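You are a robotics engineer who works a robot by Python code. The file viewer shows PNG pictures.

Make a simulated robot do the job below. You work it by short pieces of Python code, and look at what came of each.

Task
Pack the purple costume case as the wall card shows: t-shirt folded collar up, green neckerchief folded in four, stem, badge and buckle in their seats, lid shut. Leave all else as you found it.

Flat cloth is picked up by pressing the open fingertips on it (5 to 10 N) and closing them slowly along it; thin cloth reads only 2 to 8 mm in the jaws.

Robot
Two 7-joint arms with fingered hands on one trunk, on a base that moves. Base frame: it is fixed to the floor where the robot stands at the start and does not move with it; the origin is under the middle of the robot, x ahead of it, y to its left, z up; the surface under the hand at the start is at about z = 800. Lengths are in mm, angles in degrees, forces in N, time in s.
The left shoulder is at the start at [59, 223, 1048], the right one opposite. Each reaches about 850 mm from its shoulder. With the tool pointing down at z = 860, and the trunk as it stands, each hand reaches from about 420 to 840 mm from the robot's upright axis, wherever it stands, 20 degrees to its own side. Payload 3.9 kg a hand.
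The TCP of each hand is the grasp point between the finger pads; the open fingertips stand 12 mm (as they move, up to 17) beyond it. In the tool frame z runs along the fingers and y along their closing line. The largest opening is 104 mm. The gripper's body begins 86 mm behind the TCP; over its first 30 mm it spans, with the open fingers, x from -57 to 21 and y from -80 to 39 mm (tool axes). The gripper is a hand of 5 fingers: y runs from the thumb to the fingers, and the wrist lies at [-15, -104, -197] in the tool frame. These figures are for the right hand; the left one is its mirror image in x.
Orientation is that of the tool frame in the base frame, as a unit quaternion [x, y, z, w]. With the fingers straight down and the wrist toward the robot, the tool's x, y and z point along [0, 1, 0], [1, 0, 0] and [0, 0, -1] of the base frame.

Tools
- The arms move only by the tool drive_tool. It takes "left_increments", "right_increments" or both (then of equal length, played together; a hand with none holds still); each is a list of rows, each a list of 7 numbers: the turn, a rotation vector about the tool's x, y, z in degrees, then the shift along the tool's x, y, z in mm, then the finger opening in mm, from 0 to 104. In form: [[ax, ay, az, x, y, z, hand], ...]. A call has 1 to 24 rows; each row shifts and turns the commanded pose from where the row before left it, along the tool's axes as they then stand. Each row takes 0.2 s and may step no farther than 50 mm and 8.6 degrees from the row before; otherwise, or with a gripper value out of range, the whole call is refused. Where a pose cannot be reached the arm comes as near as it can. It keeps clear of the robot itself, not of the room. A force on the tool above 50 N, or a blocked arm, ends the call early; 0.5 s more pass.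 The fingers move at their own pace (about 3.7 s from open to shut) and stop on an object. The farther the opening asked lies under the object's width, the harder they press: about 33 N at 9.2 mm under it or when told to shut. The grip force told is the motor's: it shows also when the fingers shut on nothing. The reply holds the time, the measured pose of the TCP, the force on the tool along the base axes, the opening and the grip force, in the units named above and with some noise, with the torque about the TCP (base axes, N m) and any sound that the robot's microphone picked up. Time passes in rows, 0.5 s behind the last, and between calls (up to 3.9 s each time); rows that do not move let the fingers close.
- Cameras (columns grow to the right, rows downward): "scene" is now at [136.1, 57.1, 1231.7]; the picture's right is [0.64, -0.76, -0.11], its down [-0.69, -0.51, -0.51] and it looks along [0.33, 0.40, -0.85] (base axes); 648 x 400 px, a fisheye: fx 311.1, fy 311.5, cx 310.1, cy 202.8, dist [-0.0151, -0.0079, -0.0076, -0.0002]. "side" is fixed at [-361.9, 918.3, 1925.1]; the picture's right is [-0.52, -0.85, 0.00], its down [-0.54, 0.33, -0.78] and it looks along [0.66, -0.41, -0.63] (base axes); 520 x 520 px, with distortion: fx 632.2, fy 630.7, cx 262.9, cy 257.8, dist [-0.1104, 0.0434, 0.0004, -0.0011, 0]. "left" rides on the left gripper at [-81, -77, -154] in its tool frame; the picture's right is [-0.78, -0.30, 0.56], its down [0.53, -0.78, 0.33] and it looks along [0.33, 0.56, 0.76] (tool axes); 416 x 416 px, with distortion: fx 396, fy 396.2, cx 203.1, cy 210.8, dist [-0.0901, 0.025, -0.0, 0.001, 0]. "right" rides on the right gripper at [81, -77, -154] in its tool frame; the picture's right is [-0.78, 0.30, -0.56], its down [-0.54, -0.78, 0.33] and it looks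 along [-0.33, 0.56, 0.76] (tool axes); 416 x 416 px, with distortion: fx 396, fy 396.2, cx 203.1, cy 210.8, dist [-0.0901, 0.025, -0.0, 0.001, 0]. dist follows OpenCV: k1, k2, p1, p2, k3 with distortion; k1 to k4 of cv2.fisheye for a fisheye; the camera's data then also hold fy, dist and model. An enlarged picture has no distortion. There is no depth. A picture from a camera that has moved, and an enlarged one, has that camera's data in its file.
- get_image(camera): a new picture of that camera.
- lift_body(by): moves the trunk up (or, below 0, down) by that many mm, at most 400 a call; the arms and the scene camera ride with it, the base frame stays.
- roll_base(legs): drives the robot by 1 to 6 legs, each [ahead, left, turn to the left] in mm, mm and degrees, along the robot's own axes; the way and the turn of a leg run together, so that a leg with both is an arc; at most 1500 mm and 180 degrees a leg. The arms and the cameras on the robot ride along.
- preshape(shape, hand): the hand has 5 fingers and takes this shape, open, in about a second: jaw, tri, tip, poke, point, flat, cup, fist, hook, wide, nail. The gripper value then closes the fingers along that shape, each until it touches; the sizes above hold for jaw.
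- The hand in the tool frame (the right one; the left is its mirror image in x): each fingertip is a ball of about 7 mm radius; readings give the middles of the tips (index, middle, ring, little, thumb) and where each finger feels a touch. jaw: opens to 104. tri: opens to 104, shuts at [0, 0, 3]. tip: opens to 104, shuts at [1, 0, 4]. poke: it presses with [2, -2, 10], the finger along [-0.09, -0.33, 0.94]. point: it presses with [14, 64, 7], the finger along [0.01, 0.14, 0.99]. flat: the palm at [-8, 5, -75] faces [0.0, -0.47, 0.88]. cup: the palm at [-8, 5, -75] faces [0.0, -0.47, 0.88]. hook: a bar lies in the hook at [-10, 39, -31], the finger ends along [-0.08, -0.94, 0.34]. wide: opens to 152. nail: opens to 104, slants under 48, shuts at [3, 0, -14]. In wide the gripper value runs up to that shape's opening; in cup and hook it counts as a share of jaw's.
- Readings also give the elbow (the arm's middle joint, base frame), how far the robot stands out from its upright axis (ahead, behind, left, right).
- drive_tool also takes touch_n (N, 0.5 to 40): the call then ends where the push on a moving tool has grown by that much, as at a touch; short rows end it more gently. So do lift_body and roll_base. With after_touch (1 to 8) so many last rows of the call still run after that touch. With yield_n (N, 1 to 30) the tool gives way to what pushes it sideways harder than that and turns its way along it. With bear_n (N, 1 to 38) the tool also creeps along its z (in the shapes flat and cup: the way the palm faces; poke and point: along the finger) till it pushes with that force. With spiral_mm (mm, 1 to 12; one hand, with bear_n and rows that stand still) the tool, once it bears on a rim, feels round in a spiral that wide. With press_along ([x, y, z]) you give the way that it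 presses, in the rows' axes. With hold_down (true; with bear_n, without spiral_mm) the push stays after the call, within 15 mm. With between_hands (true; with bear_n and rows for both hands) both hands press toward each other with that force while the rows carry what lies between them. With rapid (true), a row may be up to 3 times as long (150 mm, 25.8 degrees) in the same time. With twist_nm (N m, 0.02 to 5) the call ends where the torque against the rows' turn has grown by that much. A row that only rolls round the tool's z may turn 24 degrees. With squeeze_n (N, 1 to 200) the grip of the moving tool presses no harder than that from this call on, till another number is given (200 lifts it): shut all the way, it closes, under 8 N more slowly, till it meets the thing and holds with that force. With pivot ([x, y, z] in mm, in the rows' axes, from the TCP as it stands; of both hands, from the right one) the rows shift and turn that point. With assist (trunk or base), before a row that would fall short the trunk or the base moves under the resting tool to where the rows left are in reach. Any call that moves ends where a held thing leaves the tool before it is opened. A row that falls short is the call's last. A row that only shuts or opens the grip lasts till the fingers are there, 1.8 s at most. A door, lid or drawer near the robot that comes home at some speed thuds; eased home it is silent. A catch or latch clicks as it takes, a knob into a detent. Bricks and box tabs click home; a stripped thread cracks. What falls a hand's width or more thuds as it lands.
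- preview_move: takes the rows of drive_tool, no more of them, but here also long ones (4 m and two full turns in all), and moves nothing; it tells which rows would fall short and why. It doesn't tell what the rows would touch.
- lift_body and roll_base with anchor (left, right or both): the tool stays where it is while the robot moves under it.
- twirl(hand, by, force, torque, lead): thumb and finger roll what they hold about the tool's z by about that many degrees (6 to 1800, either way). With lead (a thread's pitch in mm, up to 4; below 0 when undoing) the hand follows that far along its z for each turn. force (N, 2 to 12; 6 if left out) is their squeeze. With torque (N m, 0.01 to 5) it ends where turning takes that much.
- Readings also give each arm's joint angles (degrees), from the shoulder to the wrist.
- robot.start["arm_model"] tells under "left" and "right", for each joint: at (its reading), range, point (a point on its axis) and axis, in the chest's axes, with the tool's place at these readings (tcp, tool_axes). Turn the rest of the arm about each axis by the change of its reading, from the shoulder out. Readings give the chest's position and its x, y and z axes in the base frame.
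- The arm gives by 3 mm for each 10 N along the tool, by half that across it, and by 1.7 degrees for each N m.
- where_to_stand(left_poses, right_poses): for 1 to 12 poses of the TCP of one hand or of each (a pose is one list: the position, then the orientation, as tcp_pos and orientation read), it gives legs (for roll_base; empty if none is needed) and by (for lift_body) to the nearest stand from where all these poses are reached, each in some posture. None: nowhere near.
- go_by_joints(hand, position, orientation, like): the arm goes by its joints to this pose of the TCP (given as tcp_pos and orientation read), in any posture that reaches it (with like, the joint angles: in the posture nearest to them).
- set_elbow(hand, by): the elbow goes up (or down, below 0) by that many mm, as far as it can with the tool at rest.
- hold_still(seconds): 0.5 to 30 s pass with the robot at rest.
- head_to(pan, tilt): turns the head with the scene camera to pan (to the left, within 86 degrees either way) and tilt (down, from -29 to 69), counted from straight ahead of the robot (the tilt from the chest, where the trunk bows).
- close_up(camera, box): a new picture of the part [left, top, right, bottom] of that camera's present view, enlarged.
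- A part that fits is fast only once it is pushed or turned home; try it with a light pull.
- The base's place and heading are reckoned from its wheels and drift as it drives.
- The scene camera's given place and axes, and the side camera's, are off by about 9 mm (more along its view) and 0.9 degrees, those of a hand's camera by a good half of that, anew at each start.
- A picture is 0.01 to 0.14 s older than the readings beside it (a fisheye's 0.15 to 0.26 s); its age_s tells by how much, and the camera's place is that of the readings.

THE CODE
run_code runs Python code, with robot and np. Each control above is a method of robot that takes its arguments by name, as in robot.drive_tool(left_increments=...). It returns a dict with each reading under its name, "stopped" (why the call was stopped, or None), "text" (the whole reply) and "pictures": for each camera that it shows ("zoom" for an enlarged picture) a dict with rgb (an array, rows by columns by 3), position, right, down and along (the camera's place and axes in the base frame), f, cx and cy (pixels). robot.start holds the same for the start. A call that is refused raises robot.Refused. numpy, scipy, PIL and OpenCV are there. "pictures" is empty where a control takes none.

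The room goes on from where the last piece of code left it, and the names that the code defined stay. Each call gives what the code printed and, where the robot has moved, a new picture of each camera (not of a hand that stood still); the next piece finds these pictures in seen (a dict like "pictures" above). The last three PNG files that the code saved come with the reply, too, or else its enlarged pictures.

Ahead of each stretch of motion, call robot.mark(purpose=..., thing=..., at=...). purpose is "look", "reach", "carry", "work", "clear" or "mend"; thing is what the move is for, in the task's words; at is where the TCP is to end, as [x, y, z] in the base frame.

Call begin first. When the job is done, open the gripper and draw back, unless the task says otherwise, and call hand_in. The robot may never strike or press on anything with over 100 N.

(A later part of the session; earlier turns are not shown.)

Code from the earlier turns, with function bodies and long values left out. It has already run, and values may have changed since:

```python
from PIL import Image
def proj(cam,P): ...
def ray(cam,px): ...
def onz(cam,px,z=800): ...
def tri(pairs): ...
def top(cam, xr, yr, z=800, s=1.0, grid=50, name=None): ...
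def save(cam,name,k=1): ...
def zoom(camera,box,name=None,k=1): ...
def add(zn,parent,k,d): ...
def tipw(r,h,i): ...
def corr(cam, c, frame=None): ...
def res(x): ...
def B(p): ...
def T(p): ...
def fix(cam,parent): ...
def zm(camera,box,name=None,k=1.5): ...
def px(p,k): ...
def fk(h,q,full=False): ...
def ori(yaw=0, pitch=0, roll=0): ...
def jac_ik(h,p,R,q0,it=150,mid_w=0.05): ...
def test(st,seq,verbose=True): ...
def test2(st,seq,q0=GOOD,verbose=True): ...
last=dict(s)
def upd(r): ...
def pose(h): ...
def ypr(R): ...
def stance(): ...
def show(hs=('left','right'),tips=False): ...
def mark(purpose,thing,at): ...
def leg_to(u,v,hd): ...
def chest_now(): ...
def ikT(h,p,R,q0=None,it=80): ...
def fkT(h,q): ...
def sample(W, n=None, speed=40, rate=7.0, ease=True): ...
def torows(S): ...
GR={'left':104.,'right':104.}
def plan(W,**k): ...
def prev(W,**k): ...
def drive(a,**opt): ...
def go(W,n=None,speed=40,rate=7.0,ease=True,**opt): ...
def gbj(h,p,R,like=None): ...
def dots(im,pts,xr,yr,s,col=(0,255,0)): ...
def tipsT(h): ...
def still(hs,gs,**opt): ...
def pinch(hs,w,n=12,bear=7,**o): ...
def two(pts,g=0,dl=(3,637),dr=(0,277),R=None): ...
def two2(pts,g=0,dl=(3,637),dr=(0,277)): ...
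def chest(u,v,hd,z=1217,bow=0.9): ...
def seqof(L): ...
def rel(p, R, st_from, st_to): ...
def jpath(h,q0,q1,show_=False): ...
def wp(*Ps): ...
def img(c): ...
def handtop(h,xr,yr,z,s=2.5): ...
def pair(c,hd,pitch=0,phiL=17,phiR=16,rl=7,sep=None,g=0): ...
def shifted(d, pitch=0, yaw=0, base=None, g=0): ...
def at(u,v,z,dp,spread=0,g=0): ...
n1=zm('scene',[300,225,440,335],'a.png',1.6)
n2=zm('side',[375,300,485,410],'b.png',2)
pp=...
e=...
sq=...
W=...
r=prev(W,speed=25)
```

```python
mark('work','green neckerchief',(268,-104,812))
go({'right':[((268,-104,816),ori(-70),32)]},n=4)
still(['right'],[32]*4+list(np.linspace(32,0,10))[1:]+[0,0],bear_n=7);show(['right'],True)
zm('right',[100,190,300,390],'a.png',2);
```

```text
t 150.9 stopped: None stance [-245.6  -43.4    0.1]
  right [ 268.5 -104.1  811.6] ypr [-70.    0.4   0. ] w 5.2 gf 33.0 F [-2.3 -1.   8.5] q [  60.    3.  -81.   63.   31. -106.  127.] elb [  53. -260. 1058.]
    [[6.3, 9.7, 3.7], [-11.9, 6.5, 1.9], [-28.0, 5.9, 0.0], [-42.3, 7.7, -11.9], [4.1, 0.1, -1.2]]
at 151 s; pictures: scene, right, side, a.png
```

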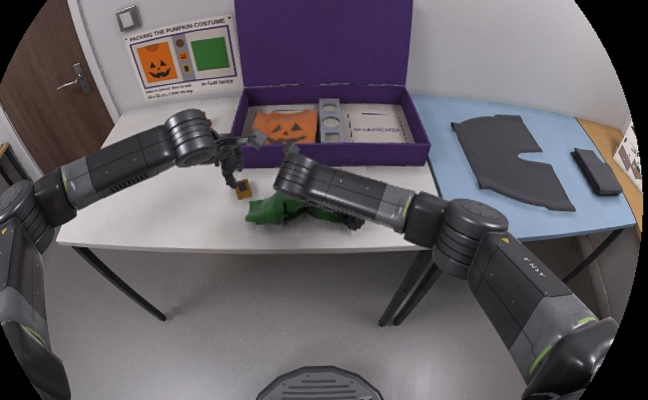

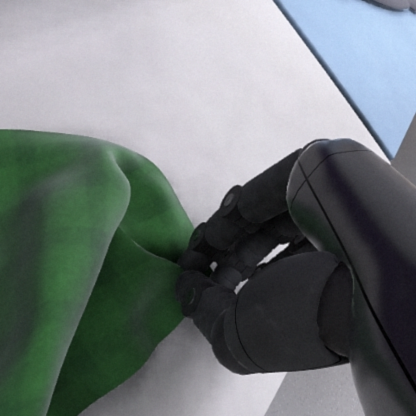

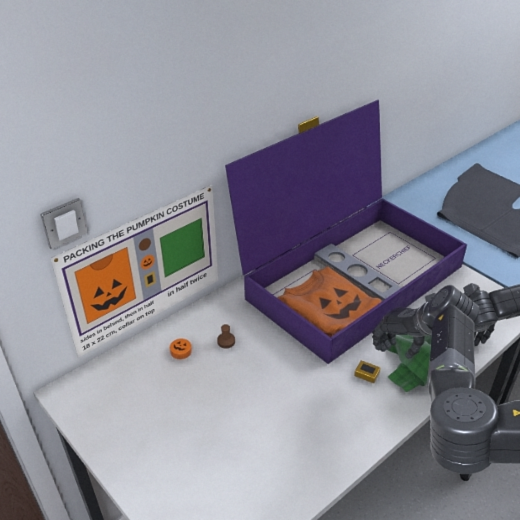

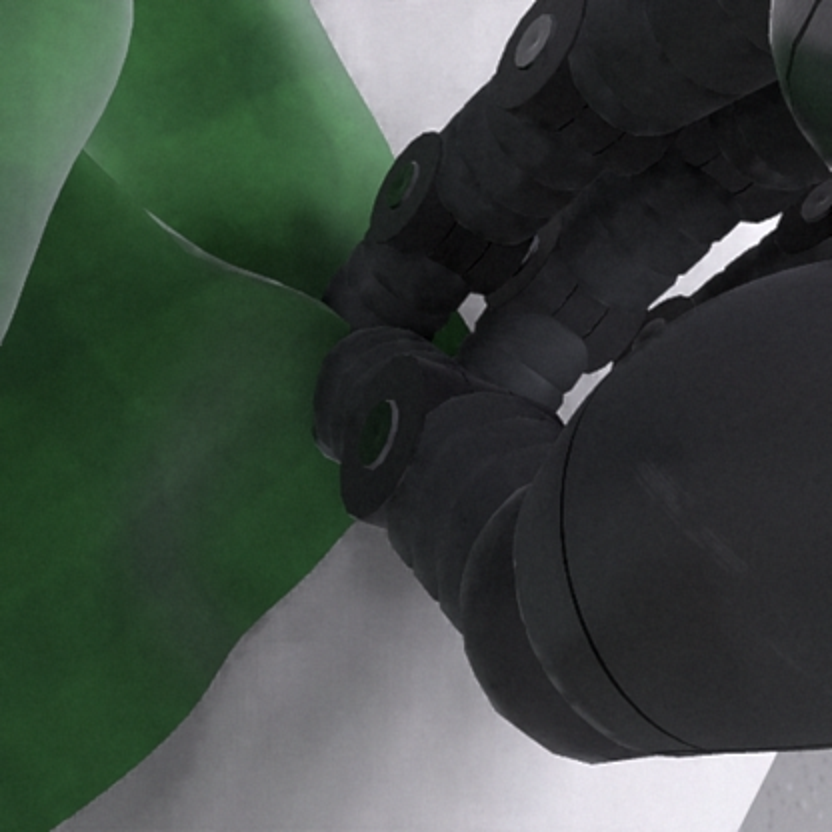

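```python
mark('work','green neckerchief',(290,-305,832))
W={'right':[((268,-125,835),ori(-65),0),((277,-215,840),ori(-40),0),((290,-305,832),ori(-18),0)]}
go(W,speed=16);show(['right'],True)
zs2=zm('scene',[260,140,440,270],'a.png');top(zs2,(180,460),(-380,180),z=803,s=2,grid=25,name='b.png');
```

```text
t 154.8 stopped: None stance [-245.6  -43.4    0.1]
  right [ 290.4 -306.2  827. ] ypr [-17.9  -0.3   0.4] w 2.5 gf 32.5 F [-0.1  0.3 -0.1] q [ 63.  48. -86.  94.  32. -63.  80.] elb [ -22. -494. 1113.]
    [[5.8, 11.5, 3.5], [-10.9, 4.4, 2.0], [-27.9, 3.7, 0.5], [-43.1, 4.6, -11.7], [5.0, 2.2, -0.8]]
at 155 s; pictures: scene, right, side, a.png, b.png
```

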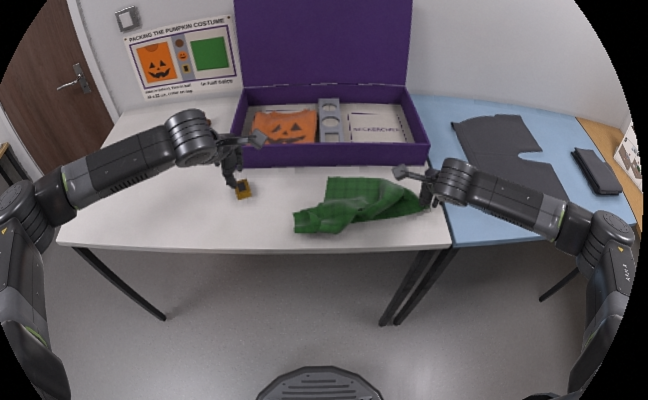

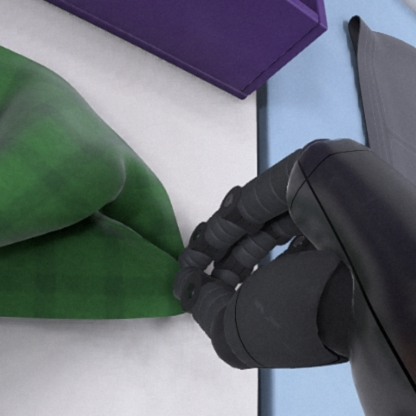

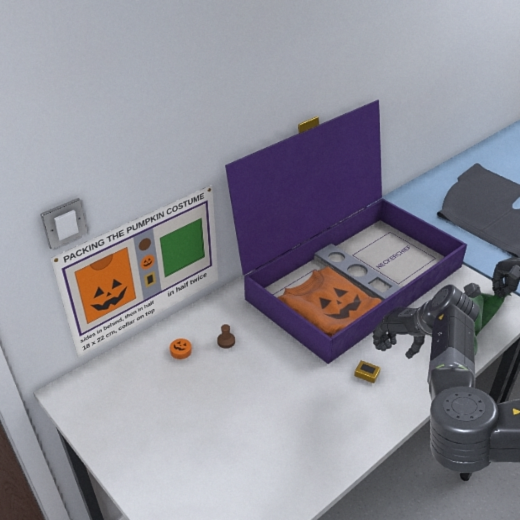

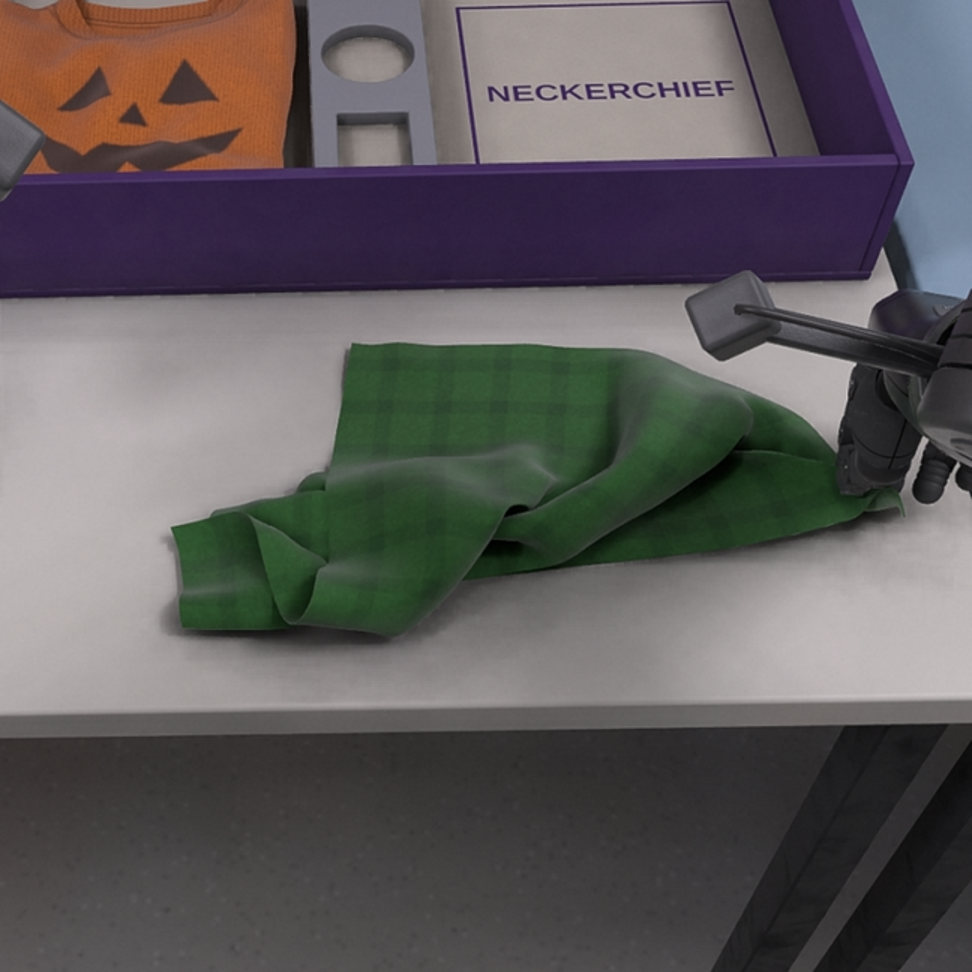

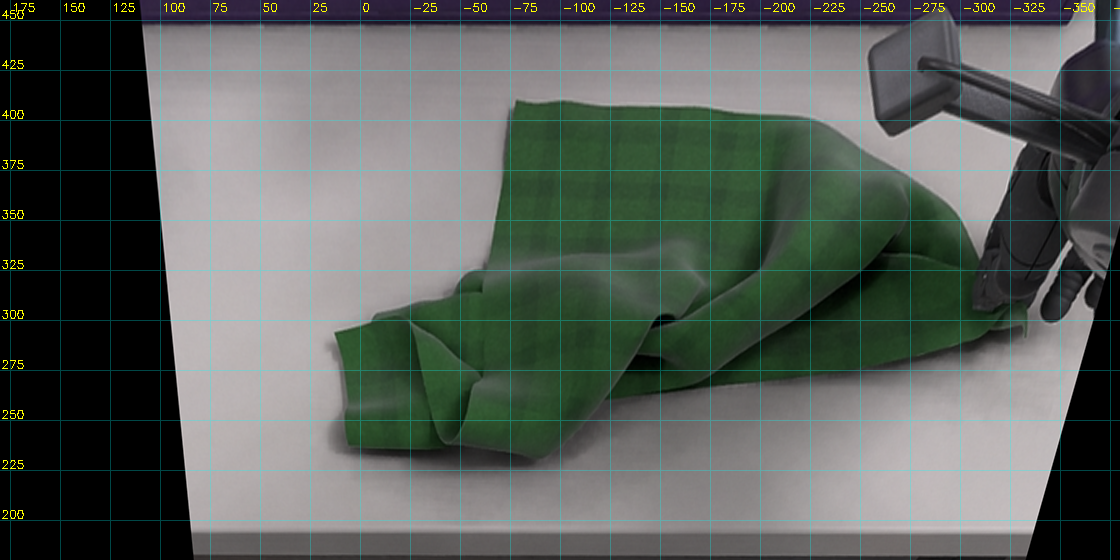

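```python
mark('reach','green neckerchief',(378,-100,830))
W={'left':[((355,-40,895),ori(-3),32),((377,-100,830),ori(-3),32)]}
r=prev(W,speed=28)
if 'every row is in reach' in r['text']:
    go(W,speed=28);show(['left'],True)
    Image.fromarray(handtop('left',(300,470),(-220,-30),802,s=4)).save('a.png')
```

```text
12 rows: every row is in reach
left fingertips at the last pose, as now bent (base frame): [[413.0, -35.0, 827.0], [410.0, -18.0, 827.0], [409.0, -1.0, 831.0], [409.0, 14.0, 843.0], [365.0, -35.0, 828.0]]
t 158.2 stopped: None stance [-245.6  -43.4    0.1]
  left [377.  -99.9 831.5] ypr [-3.   0.   0.2] w 33.4 gf 0.1 F [ 0.3  0.  -0.6] q [ 70.  -5. -91.  44.  42. -54.  62.] elb [  71.  136. 1108.]
    [[-6.2, 22.8, 3.8], [11.1, 23.0, 4.0], [27.5, 24.0, 0.2], [42.8, 26.5, -11.5], [0.6, -23.5, 3.4]]
at 158 s; pictures: scene, left, side, a.png
```

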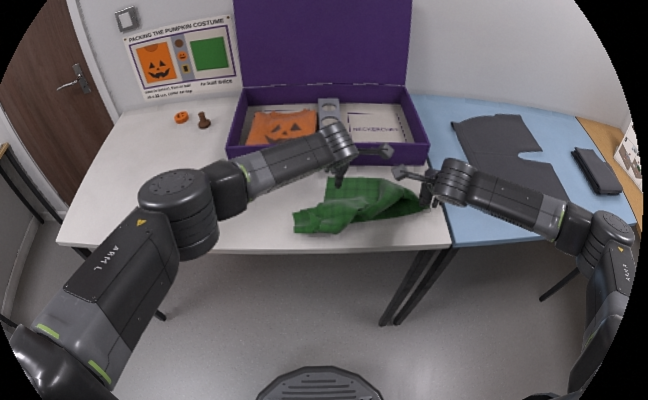

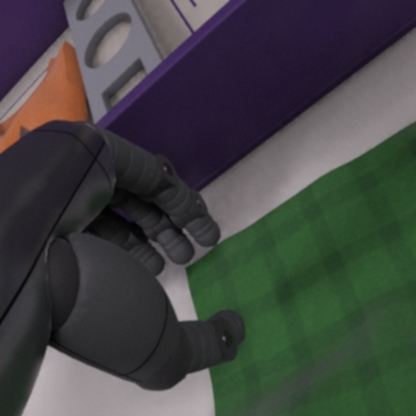

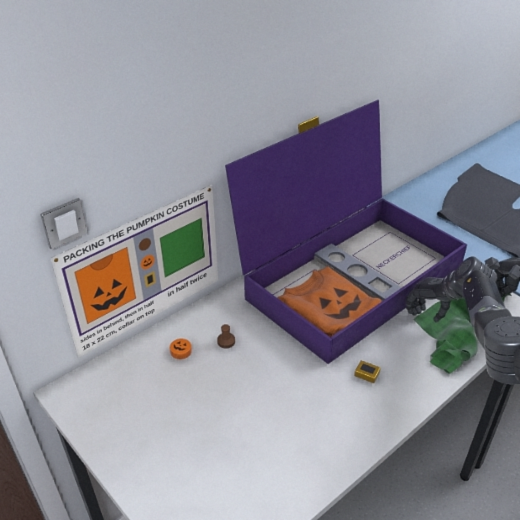

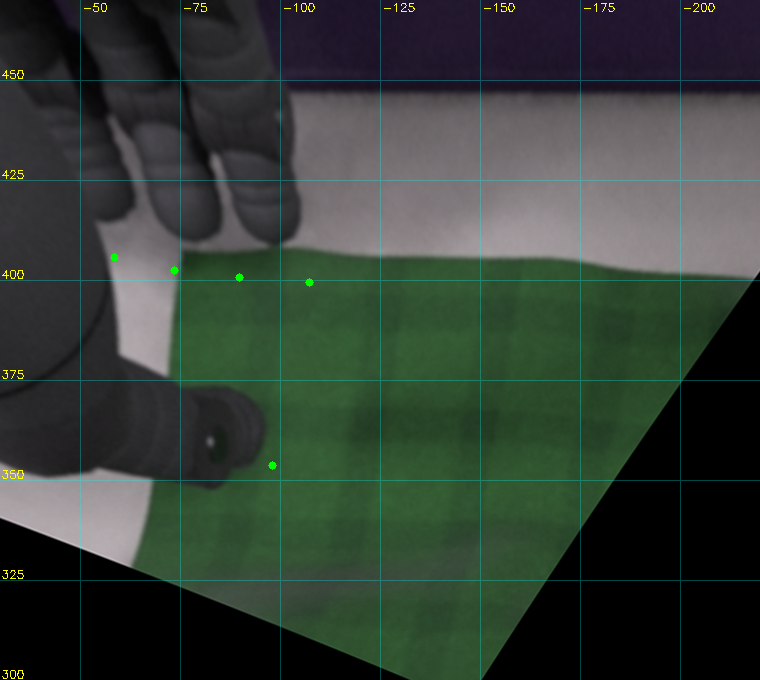

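```python
mark('work','green neckerchief',(377,-97,812))
go({'left':[((377,-97,816),ori(-3),32)]},n=3)
still(['left'],[32]*4+list(np.linspace(32,0,10))[1:]+[0,0],bear_n=7);show(['left'],True)
zm('left',[120,190,320,390],'c.png',2);
W={'left':[((365,-75,880),ori(-3,2),0),((315,-15,1020),ori(0,8),0),((270,10,1150),ori(0,15),0)],
   'right':[((305,-305,885),ori(-12,2),0),((300,-275,1020),ori(-3,8),0),((270,-258,1150),ori(0,15),0)]}
r=prev(W,speed=22)
if 'every row is in reach' in r['text'] and last['left_grip_width']>1.5:
    mark('work','green neckerchief',(270,-258,1150))
    go(W,speed=22);show(tips=True)
    zs2=zm('scene',[220,40,480,300],'a.png');zd=zm('side',[340,170,520,420],'b.png',2)
```

```text
STOPPED stopped in row 15 (left hand): the held thing left the tool; the commanded pose is now the measured one
t 163.2 stopped: stopped in row 15 (left hand): the held thing left the tool; the commanded pose is now the measured one stance [-245.6  -43.4    0.1]
  left [379.7 -98.7 812.4] ypr [-3.2  0.6 -0.4] w 0.0 gf 0.0 F [0.6 0.4 3.9] q [ 68.  -6. -91.  40.  40. -51.  62.] elb [  65.  129. 1097.]
    [[-6.0, 8.6, 4.0], [11.4, 6.4, 4.7], [27.1, 1.0, 1.2], [43.3, 1.6, -12.4], [1.2, -0.6, 1.9]]
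20 rows: every row is in reach
left fingertips at the last pose, as now bent (base frame): [[271.0, 50.0, 1145.0], [265.0, 69.0, 1145.0], [259.0, 84.0, 1148.0], [255.0, 100.0, 1160.0], [267.0, 59.0, 1147.0]]
right fingertips at the last pose, as now bent (base frame): [[321.0, -198.0, 1150.0], [317.0, -216.0, 1150.0], [318.0, -233.0, 1152.0], [320.0, -248.0, 1164.0], [310.0, -201.0, 1152.0]]
at 164 s; pictures: scene, left, side, c.png
```

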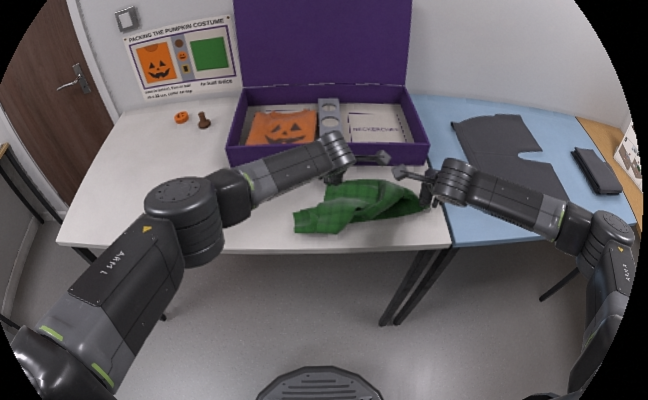

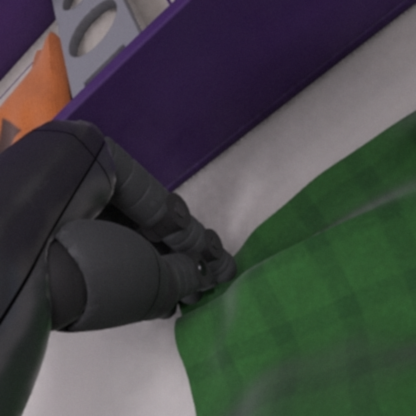

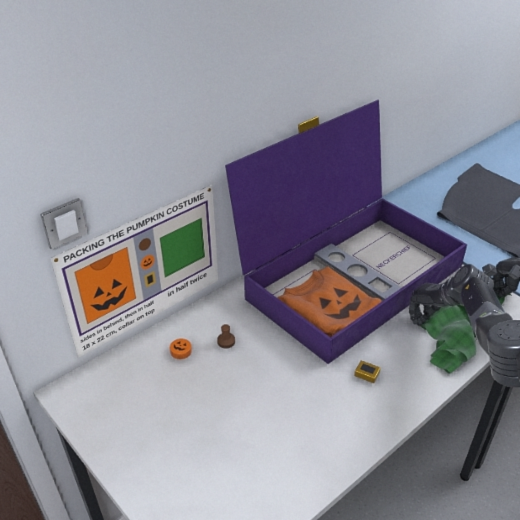

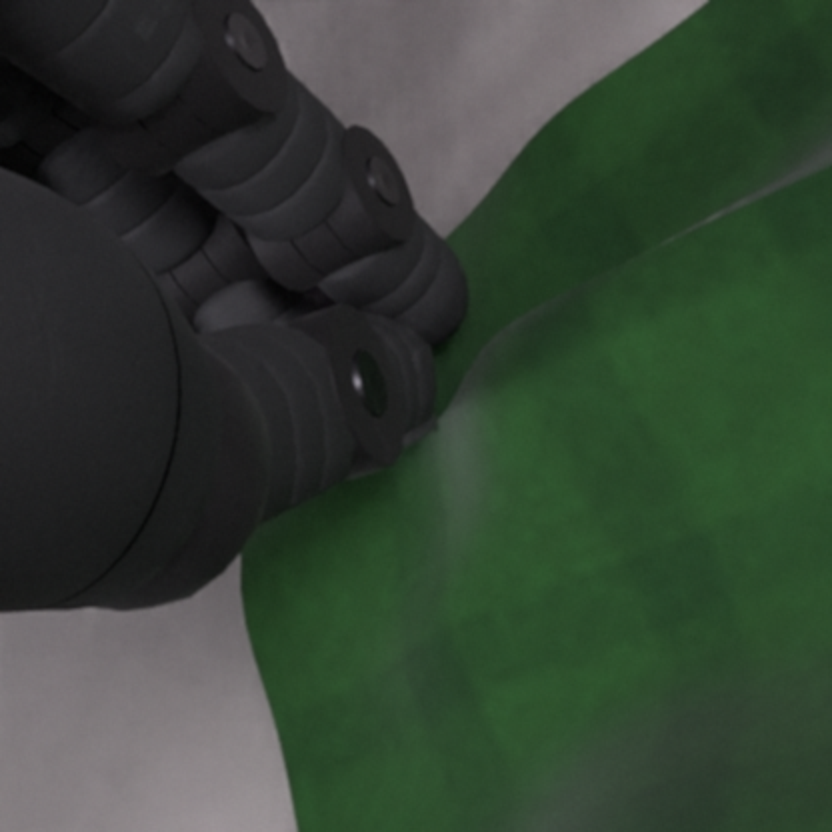

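```python
GR['left']=0
mark('mend','green neckerchief',(372,-97,828))
go({'left':[((377,-98,826),ori(-3),15),((372,-98,829),ori(-3,1.5),45)]},n=8);show(['left'],True)
Image.fromarray(handtop('left',(300,470),(-220,-30),802,s=4)).save('a.png')
```

```text
t 166.4 stopped: None stance [-245.6  -43.4    0.1]
  left [371.7 -97.5 827.5] ypr [-3.2  1.5  0.1] w 41.1 gf 0.1 F [ 0.5  0.2 -0.6] q [ 69.  -3. -91.  48.  38. -55.  65.] elb [  70.  147. 1102.]
    [[-6.1, 29.1, 4.3], [11.8, 29.0, 4.1], [27.0, 28.4, -0.1], [42.8, 31.7, -11.8], [0.1, -29.6, 3.0]]
at 166 s; pictures: scene, left, side, a.png
```

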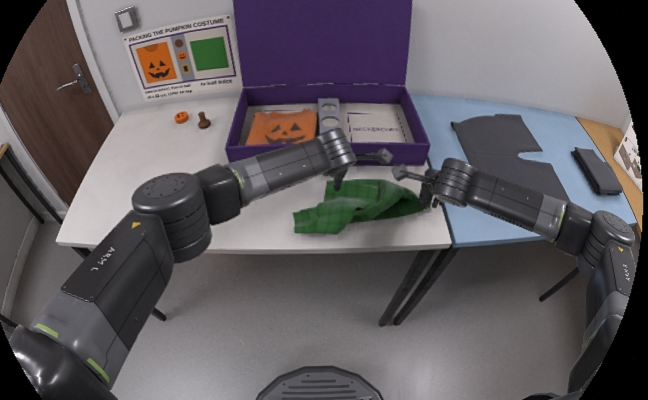

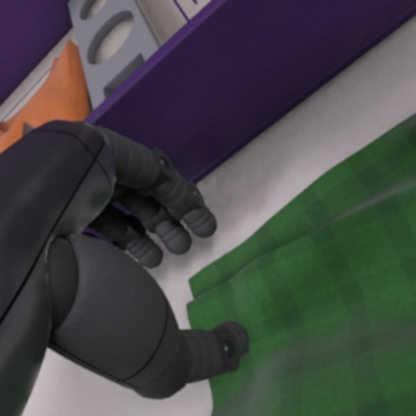

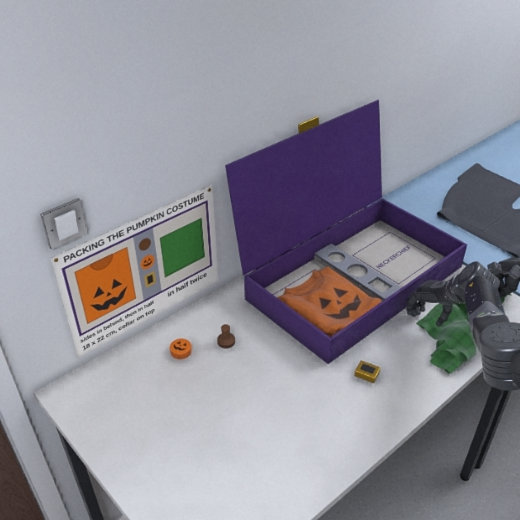

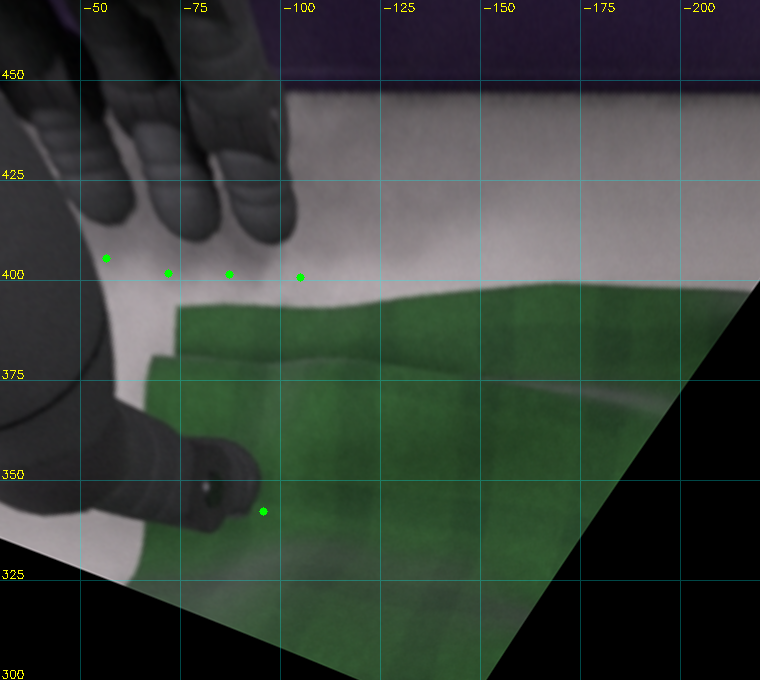

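```python
for i in range(3):
    c=fix(img('left'),'left');print(c['position'],c['along']*100,onz(c,(300,112),802),onz(c,(188,277),802))
zs2=zm('scene',[210,60,450,300]);top(zs2,(300,800),(-400,250),z=883,s=1.5,grid=50,name='b.png');
Image.fromarray(handtop('left',(300,470),(-220,-30),802,s=4)).save('a.png')
```

```text
[ 287.7 -170.5  976.7] [ 59.2  30.4 -74.6] [ 441.3 -176.6  802. ] [394.6 -74.9 802. ]
[ 287.7 -170.5  976.7] [ 59.2  30.4 -74.6] [ 441.3 -176.6  802. ] [394.6 -74.9 802. ]
[ 287.7 -170.5  976.7] [ 59.2  30.4 -74.6] [ 441.3 -176.6  802. ] [394.6 -74.9 802. ]
at 166 s; pictures: b.png, a.png
```

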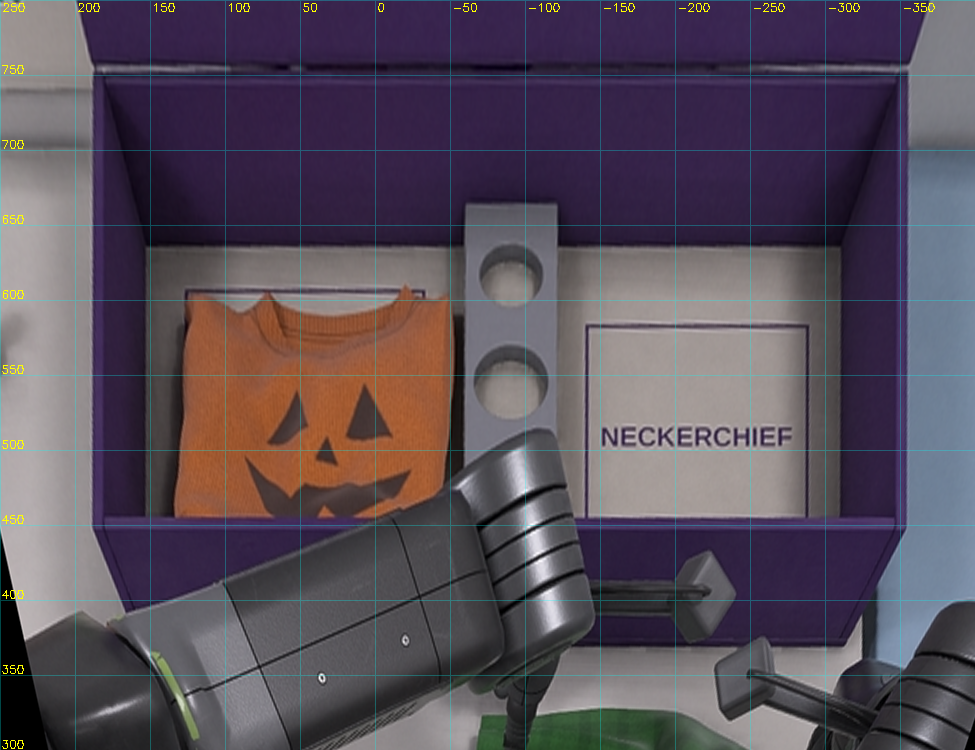

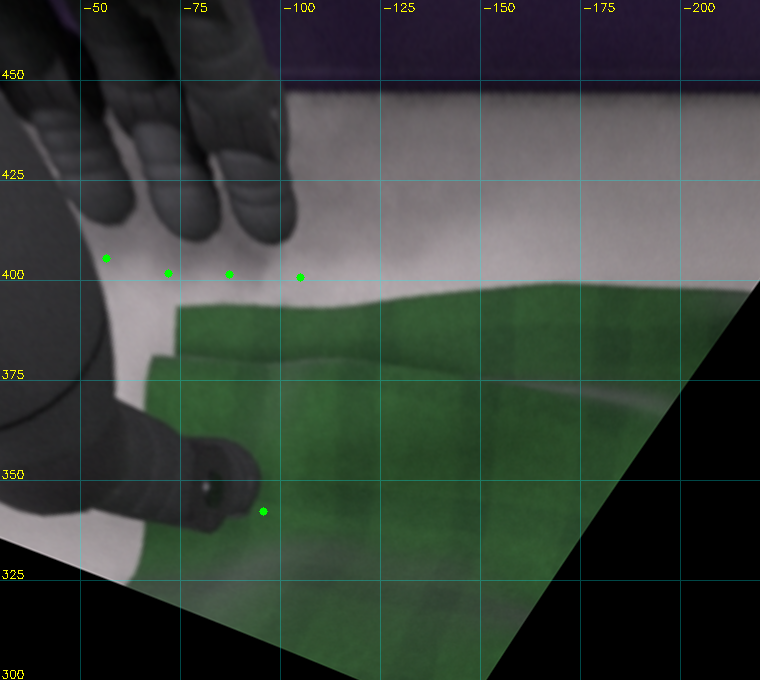

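```python
go({'left':[((363,-98,817),ori(-3,1.5),41)]},n=4)
still(['left'],[41]*4+list(np.linspace(41,0,12))[1:]+[0,0],bear_n=7);show(['left'],True)
zm('left',[120,190,320,390],'c.png',2);
```

```text
t 173.5 stopped: None stance [-245.6  -43.4    0.1]
  left [364.5 -97.4 810.7] ypr [-2.6  1.7 -0. ] w 5.4 gf 33.1 F [0.4 1.9 8.1] q [ 67.  -3. -91.  48.  35. -54.  67.] elb [  65.  145. 1091.]
    [[-7.4, 9.3, 2.9], [10.9, 8.1, 2.5], [26.7, 6.0, 0.6], [43.1, 8.4, -12.1], [0.1, 0.4, -2.0]]
at 174 s; pictures: scene, left, side, c.png
```

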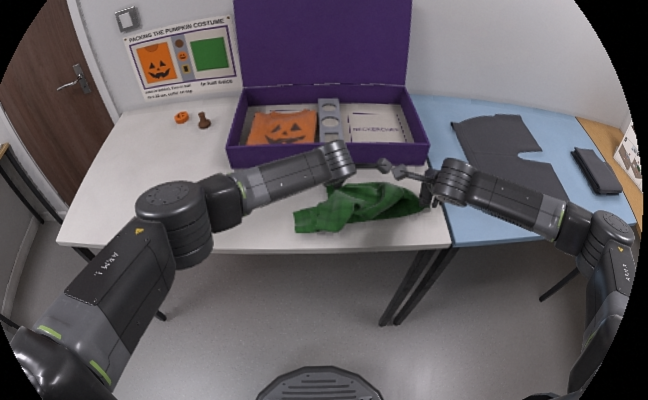

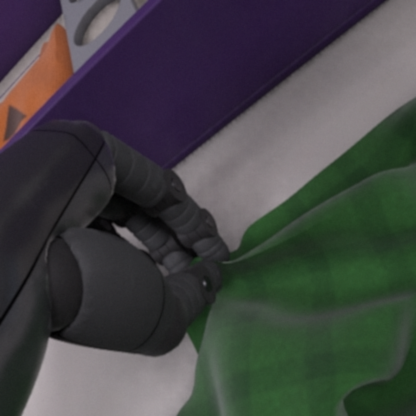

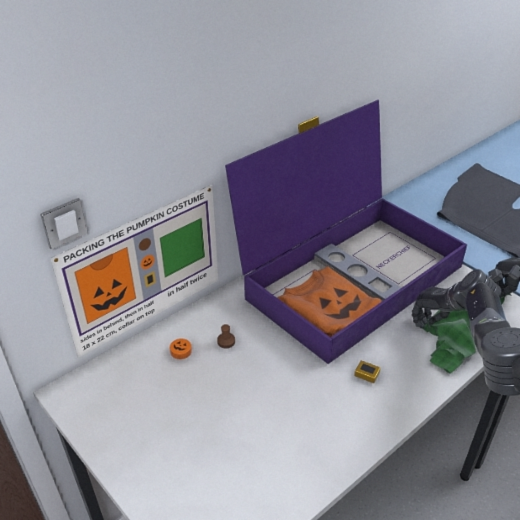

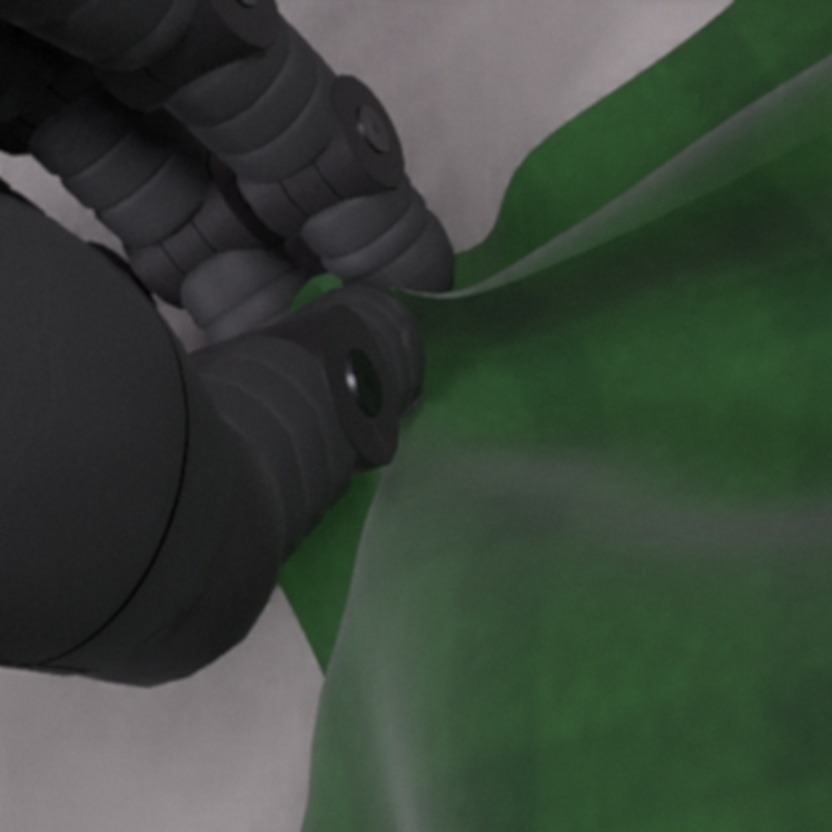

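```python
W={'left':[((355,-75,880),ori(-3,3),0),((315,-15,1020),ori(0,8),0),((270,10,1150),ori(0,15),0)],
   'right':[((305,-305,885),ori(-12,2),0),((300,-275,1020),ori(-3,8),0),((270,-258,1150),ori(0,15),0)]}
r=prev(W,speed=22)
if 'every row is in reach' in r['text']:
    mark('work','green neckerchief',(270,-258,1150))
    go(W,speed=22);show(tips=True)
    zs2=zm('scene',[220,40,480,300],'a.png');zd=zm('side',[340,170,520,420],'b.png',2)
```

```text
20 rows: every row is in reach
left fingertips at the last pose, as now bent (base frame): [[276.0, 52.0, 1145.0], [271.0, 69.0, 1146.0], [266.0, 84.0, 1146.0], [262.0, 100.0, 1159.0], [265.0, 57.0, 1147.0]]
right fingertips at the last pose, as now bent (base frame): [[321.0, -199.0, 1149.0], [317.0, -217.0, 1150.0], [319.0, -234.0, 1151.0], [320.0, -249.0, 1163.0], [311.0, -202.0, 1152.0]]
t 179.0 stopped: None stance [-245.6  -43.4    0.1]
  left [ 270.9    9.7 1145.6] ypr [-0.2 14.5  0.1] w 5.0 gf 33.0 F [ 0.3 -0.2 -0.7] q [ 94.  28. -76. 110.  46. -93.  75.] elb [  65.  316. 1239.]
    [[-7.4, 9.3, 2.9], [9.9, 7.5, 2.1], [26.8, 4.9, 0.7], [42.8, 6.4, -12.1], [-1.0, 1.2, -1.5]]
  right [ 269.3 -257.6 1149.8] ypr [ 0.  15.1  0.2] w 2.4 gf 32.7 F [-0.4 -0.2 -0.1] q [ 92.  56. -72. 118.  53. -80.  61.] elb [ -30. -524. 1229.]
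    [[5.8, 11.5, 3.5], [-11.0, 4.7, 2.2], [-27.7, 3.4, 0.3], [-43.1, 4.6, -11.7], [5.0, 2.2, -0.8]]
at 180 s; pictures: scene, right, left, side, a.png, b.png
```

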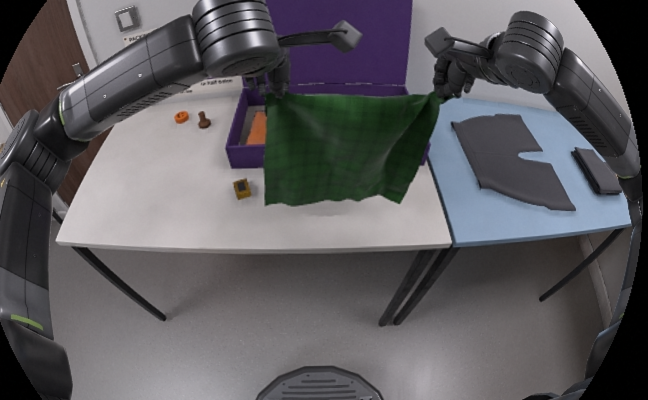

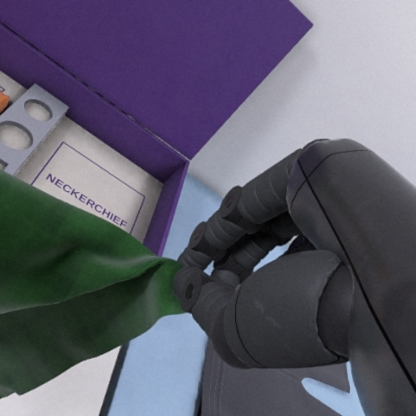

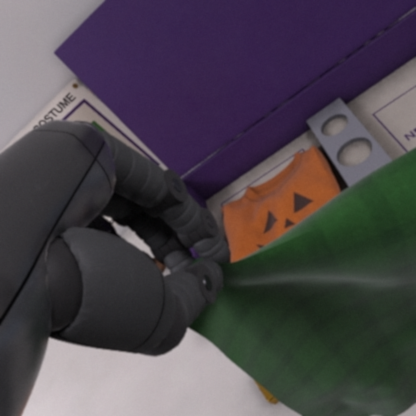

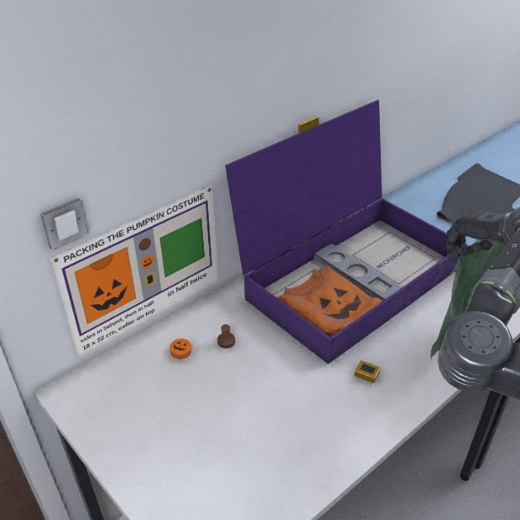

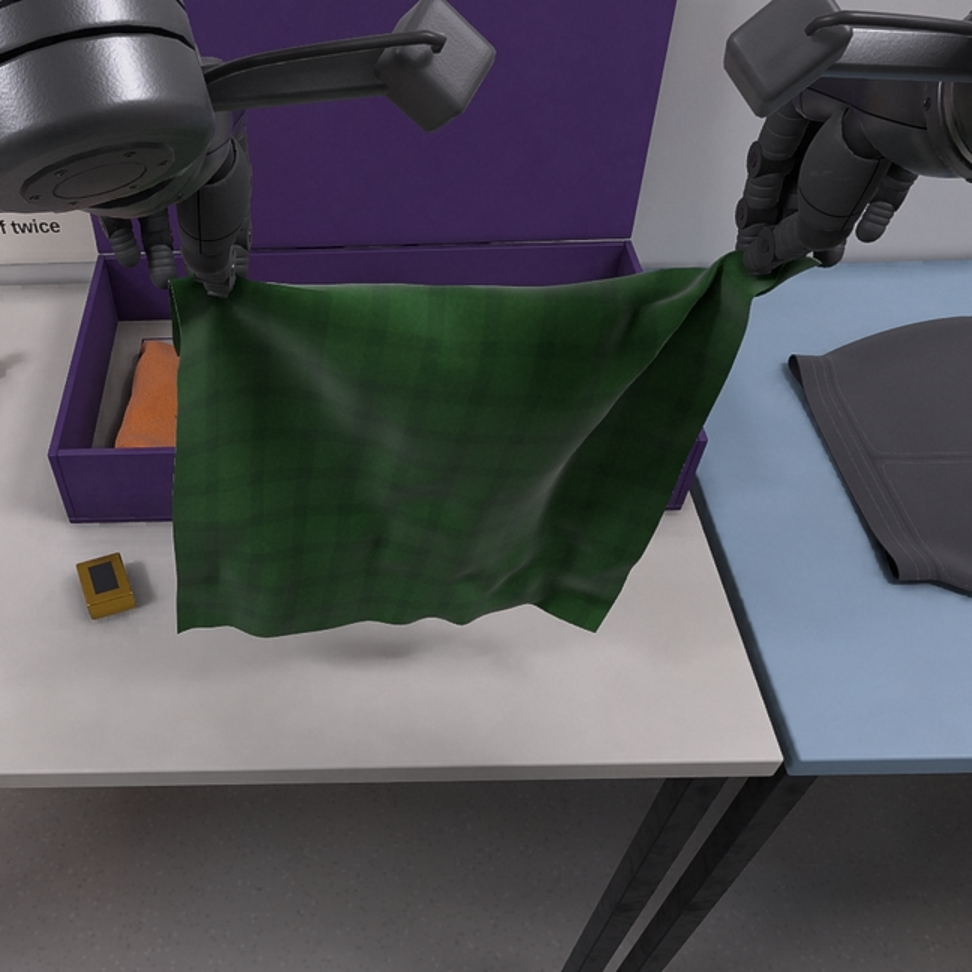

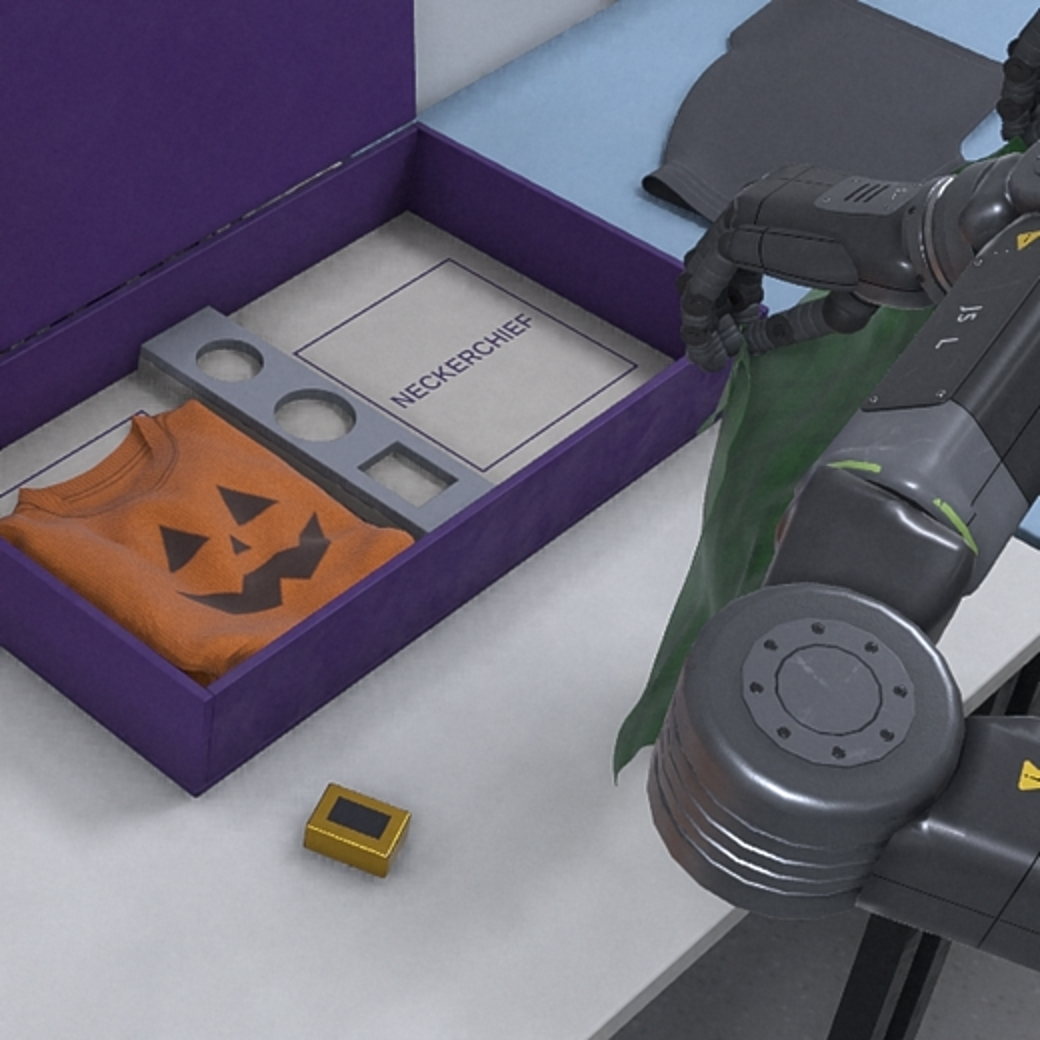

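```python
def onu(cam,p,u):
    w=ray(cam,p);return cam['position']+w*(u-cam['position'][0])/w[0]
print(tri([(zs2,px((177,633),1.5)),(zd,px((615,783),2))]))
for p in[(177,633),(265,637),(380,621),(535,604),(597,632),(170,282),(820,262),(480,287)]:print(p,onu(zs2,px(p,1.5),278))
zm('left',[120,190,320,390],'a.png',2);zm('scene',[405,70,465,130],'b.png');zm('scene',[245,70,305,130],'c.png');
```

```text
(array([258.3,  65.4, 881.9]), [1.3, 1.3])
(177, 633) [278.   70.  858.7]
(265, 637) [278.    5.8 851.7]
(380, 621) [278.  -78.6 867.9]
(535, 604) [ 278.  -187.9  883.7]
(597, 632) [ 278.  -238.7  849.6]
(170, 282) [ 278.    33.3 1142.5]
(820, 262) [ 278.  -286.1 1143.9]
(480, 287) [ 278.  -121.1 1135.2]
at 186 s; pictures: a.png, b.png, c.png
```

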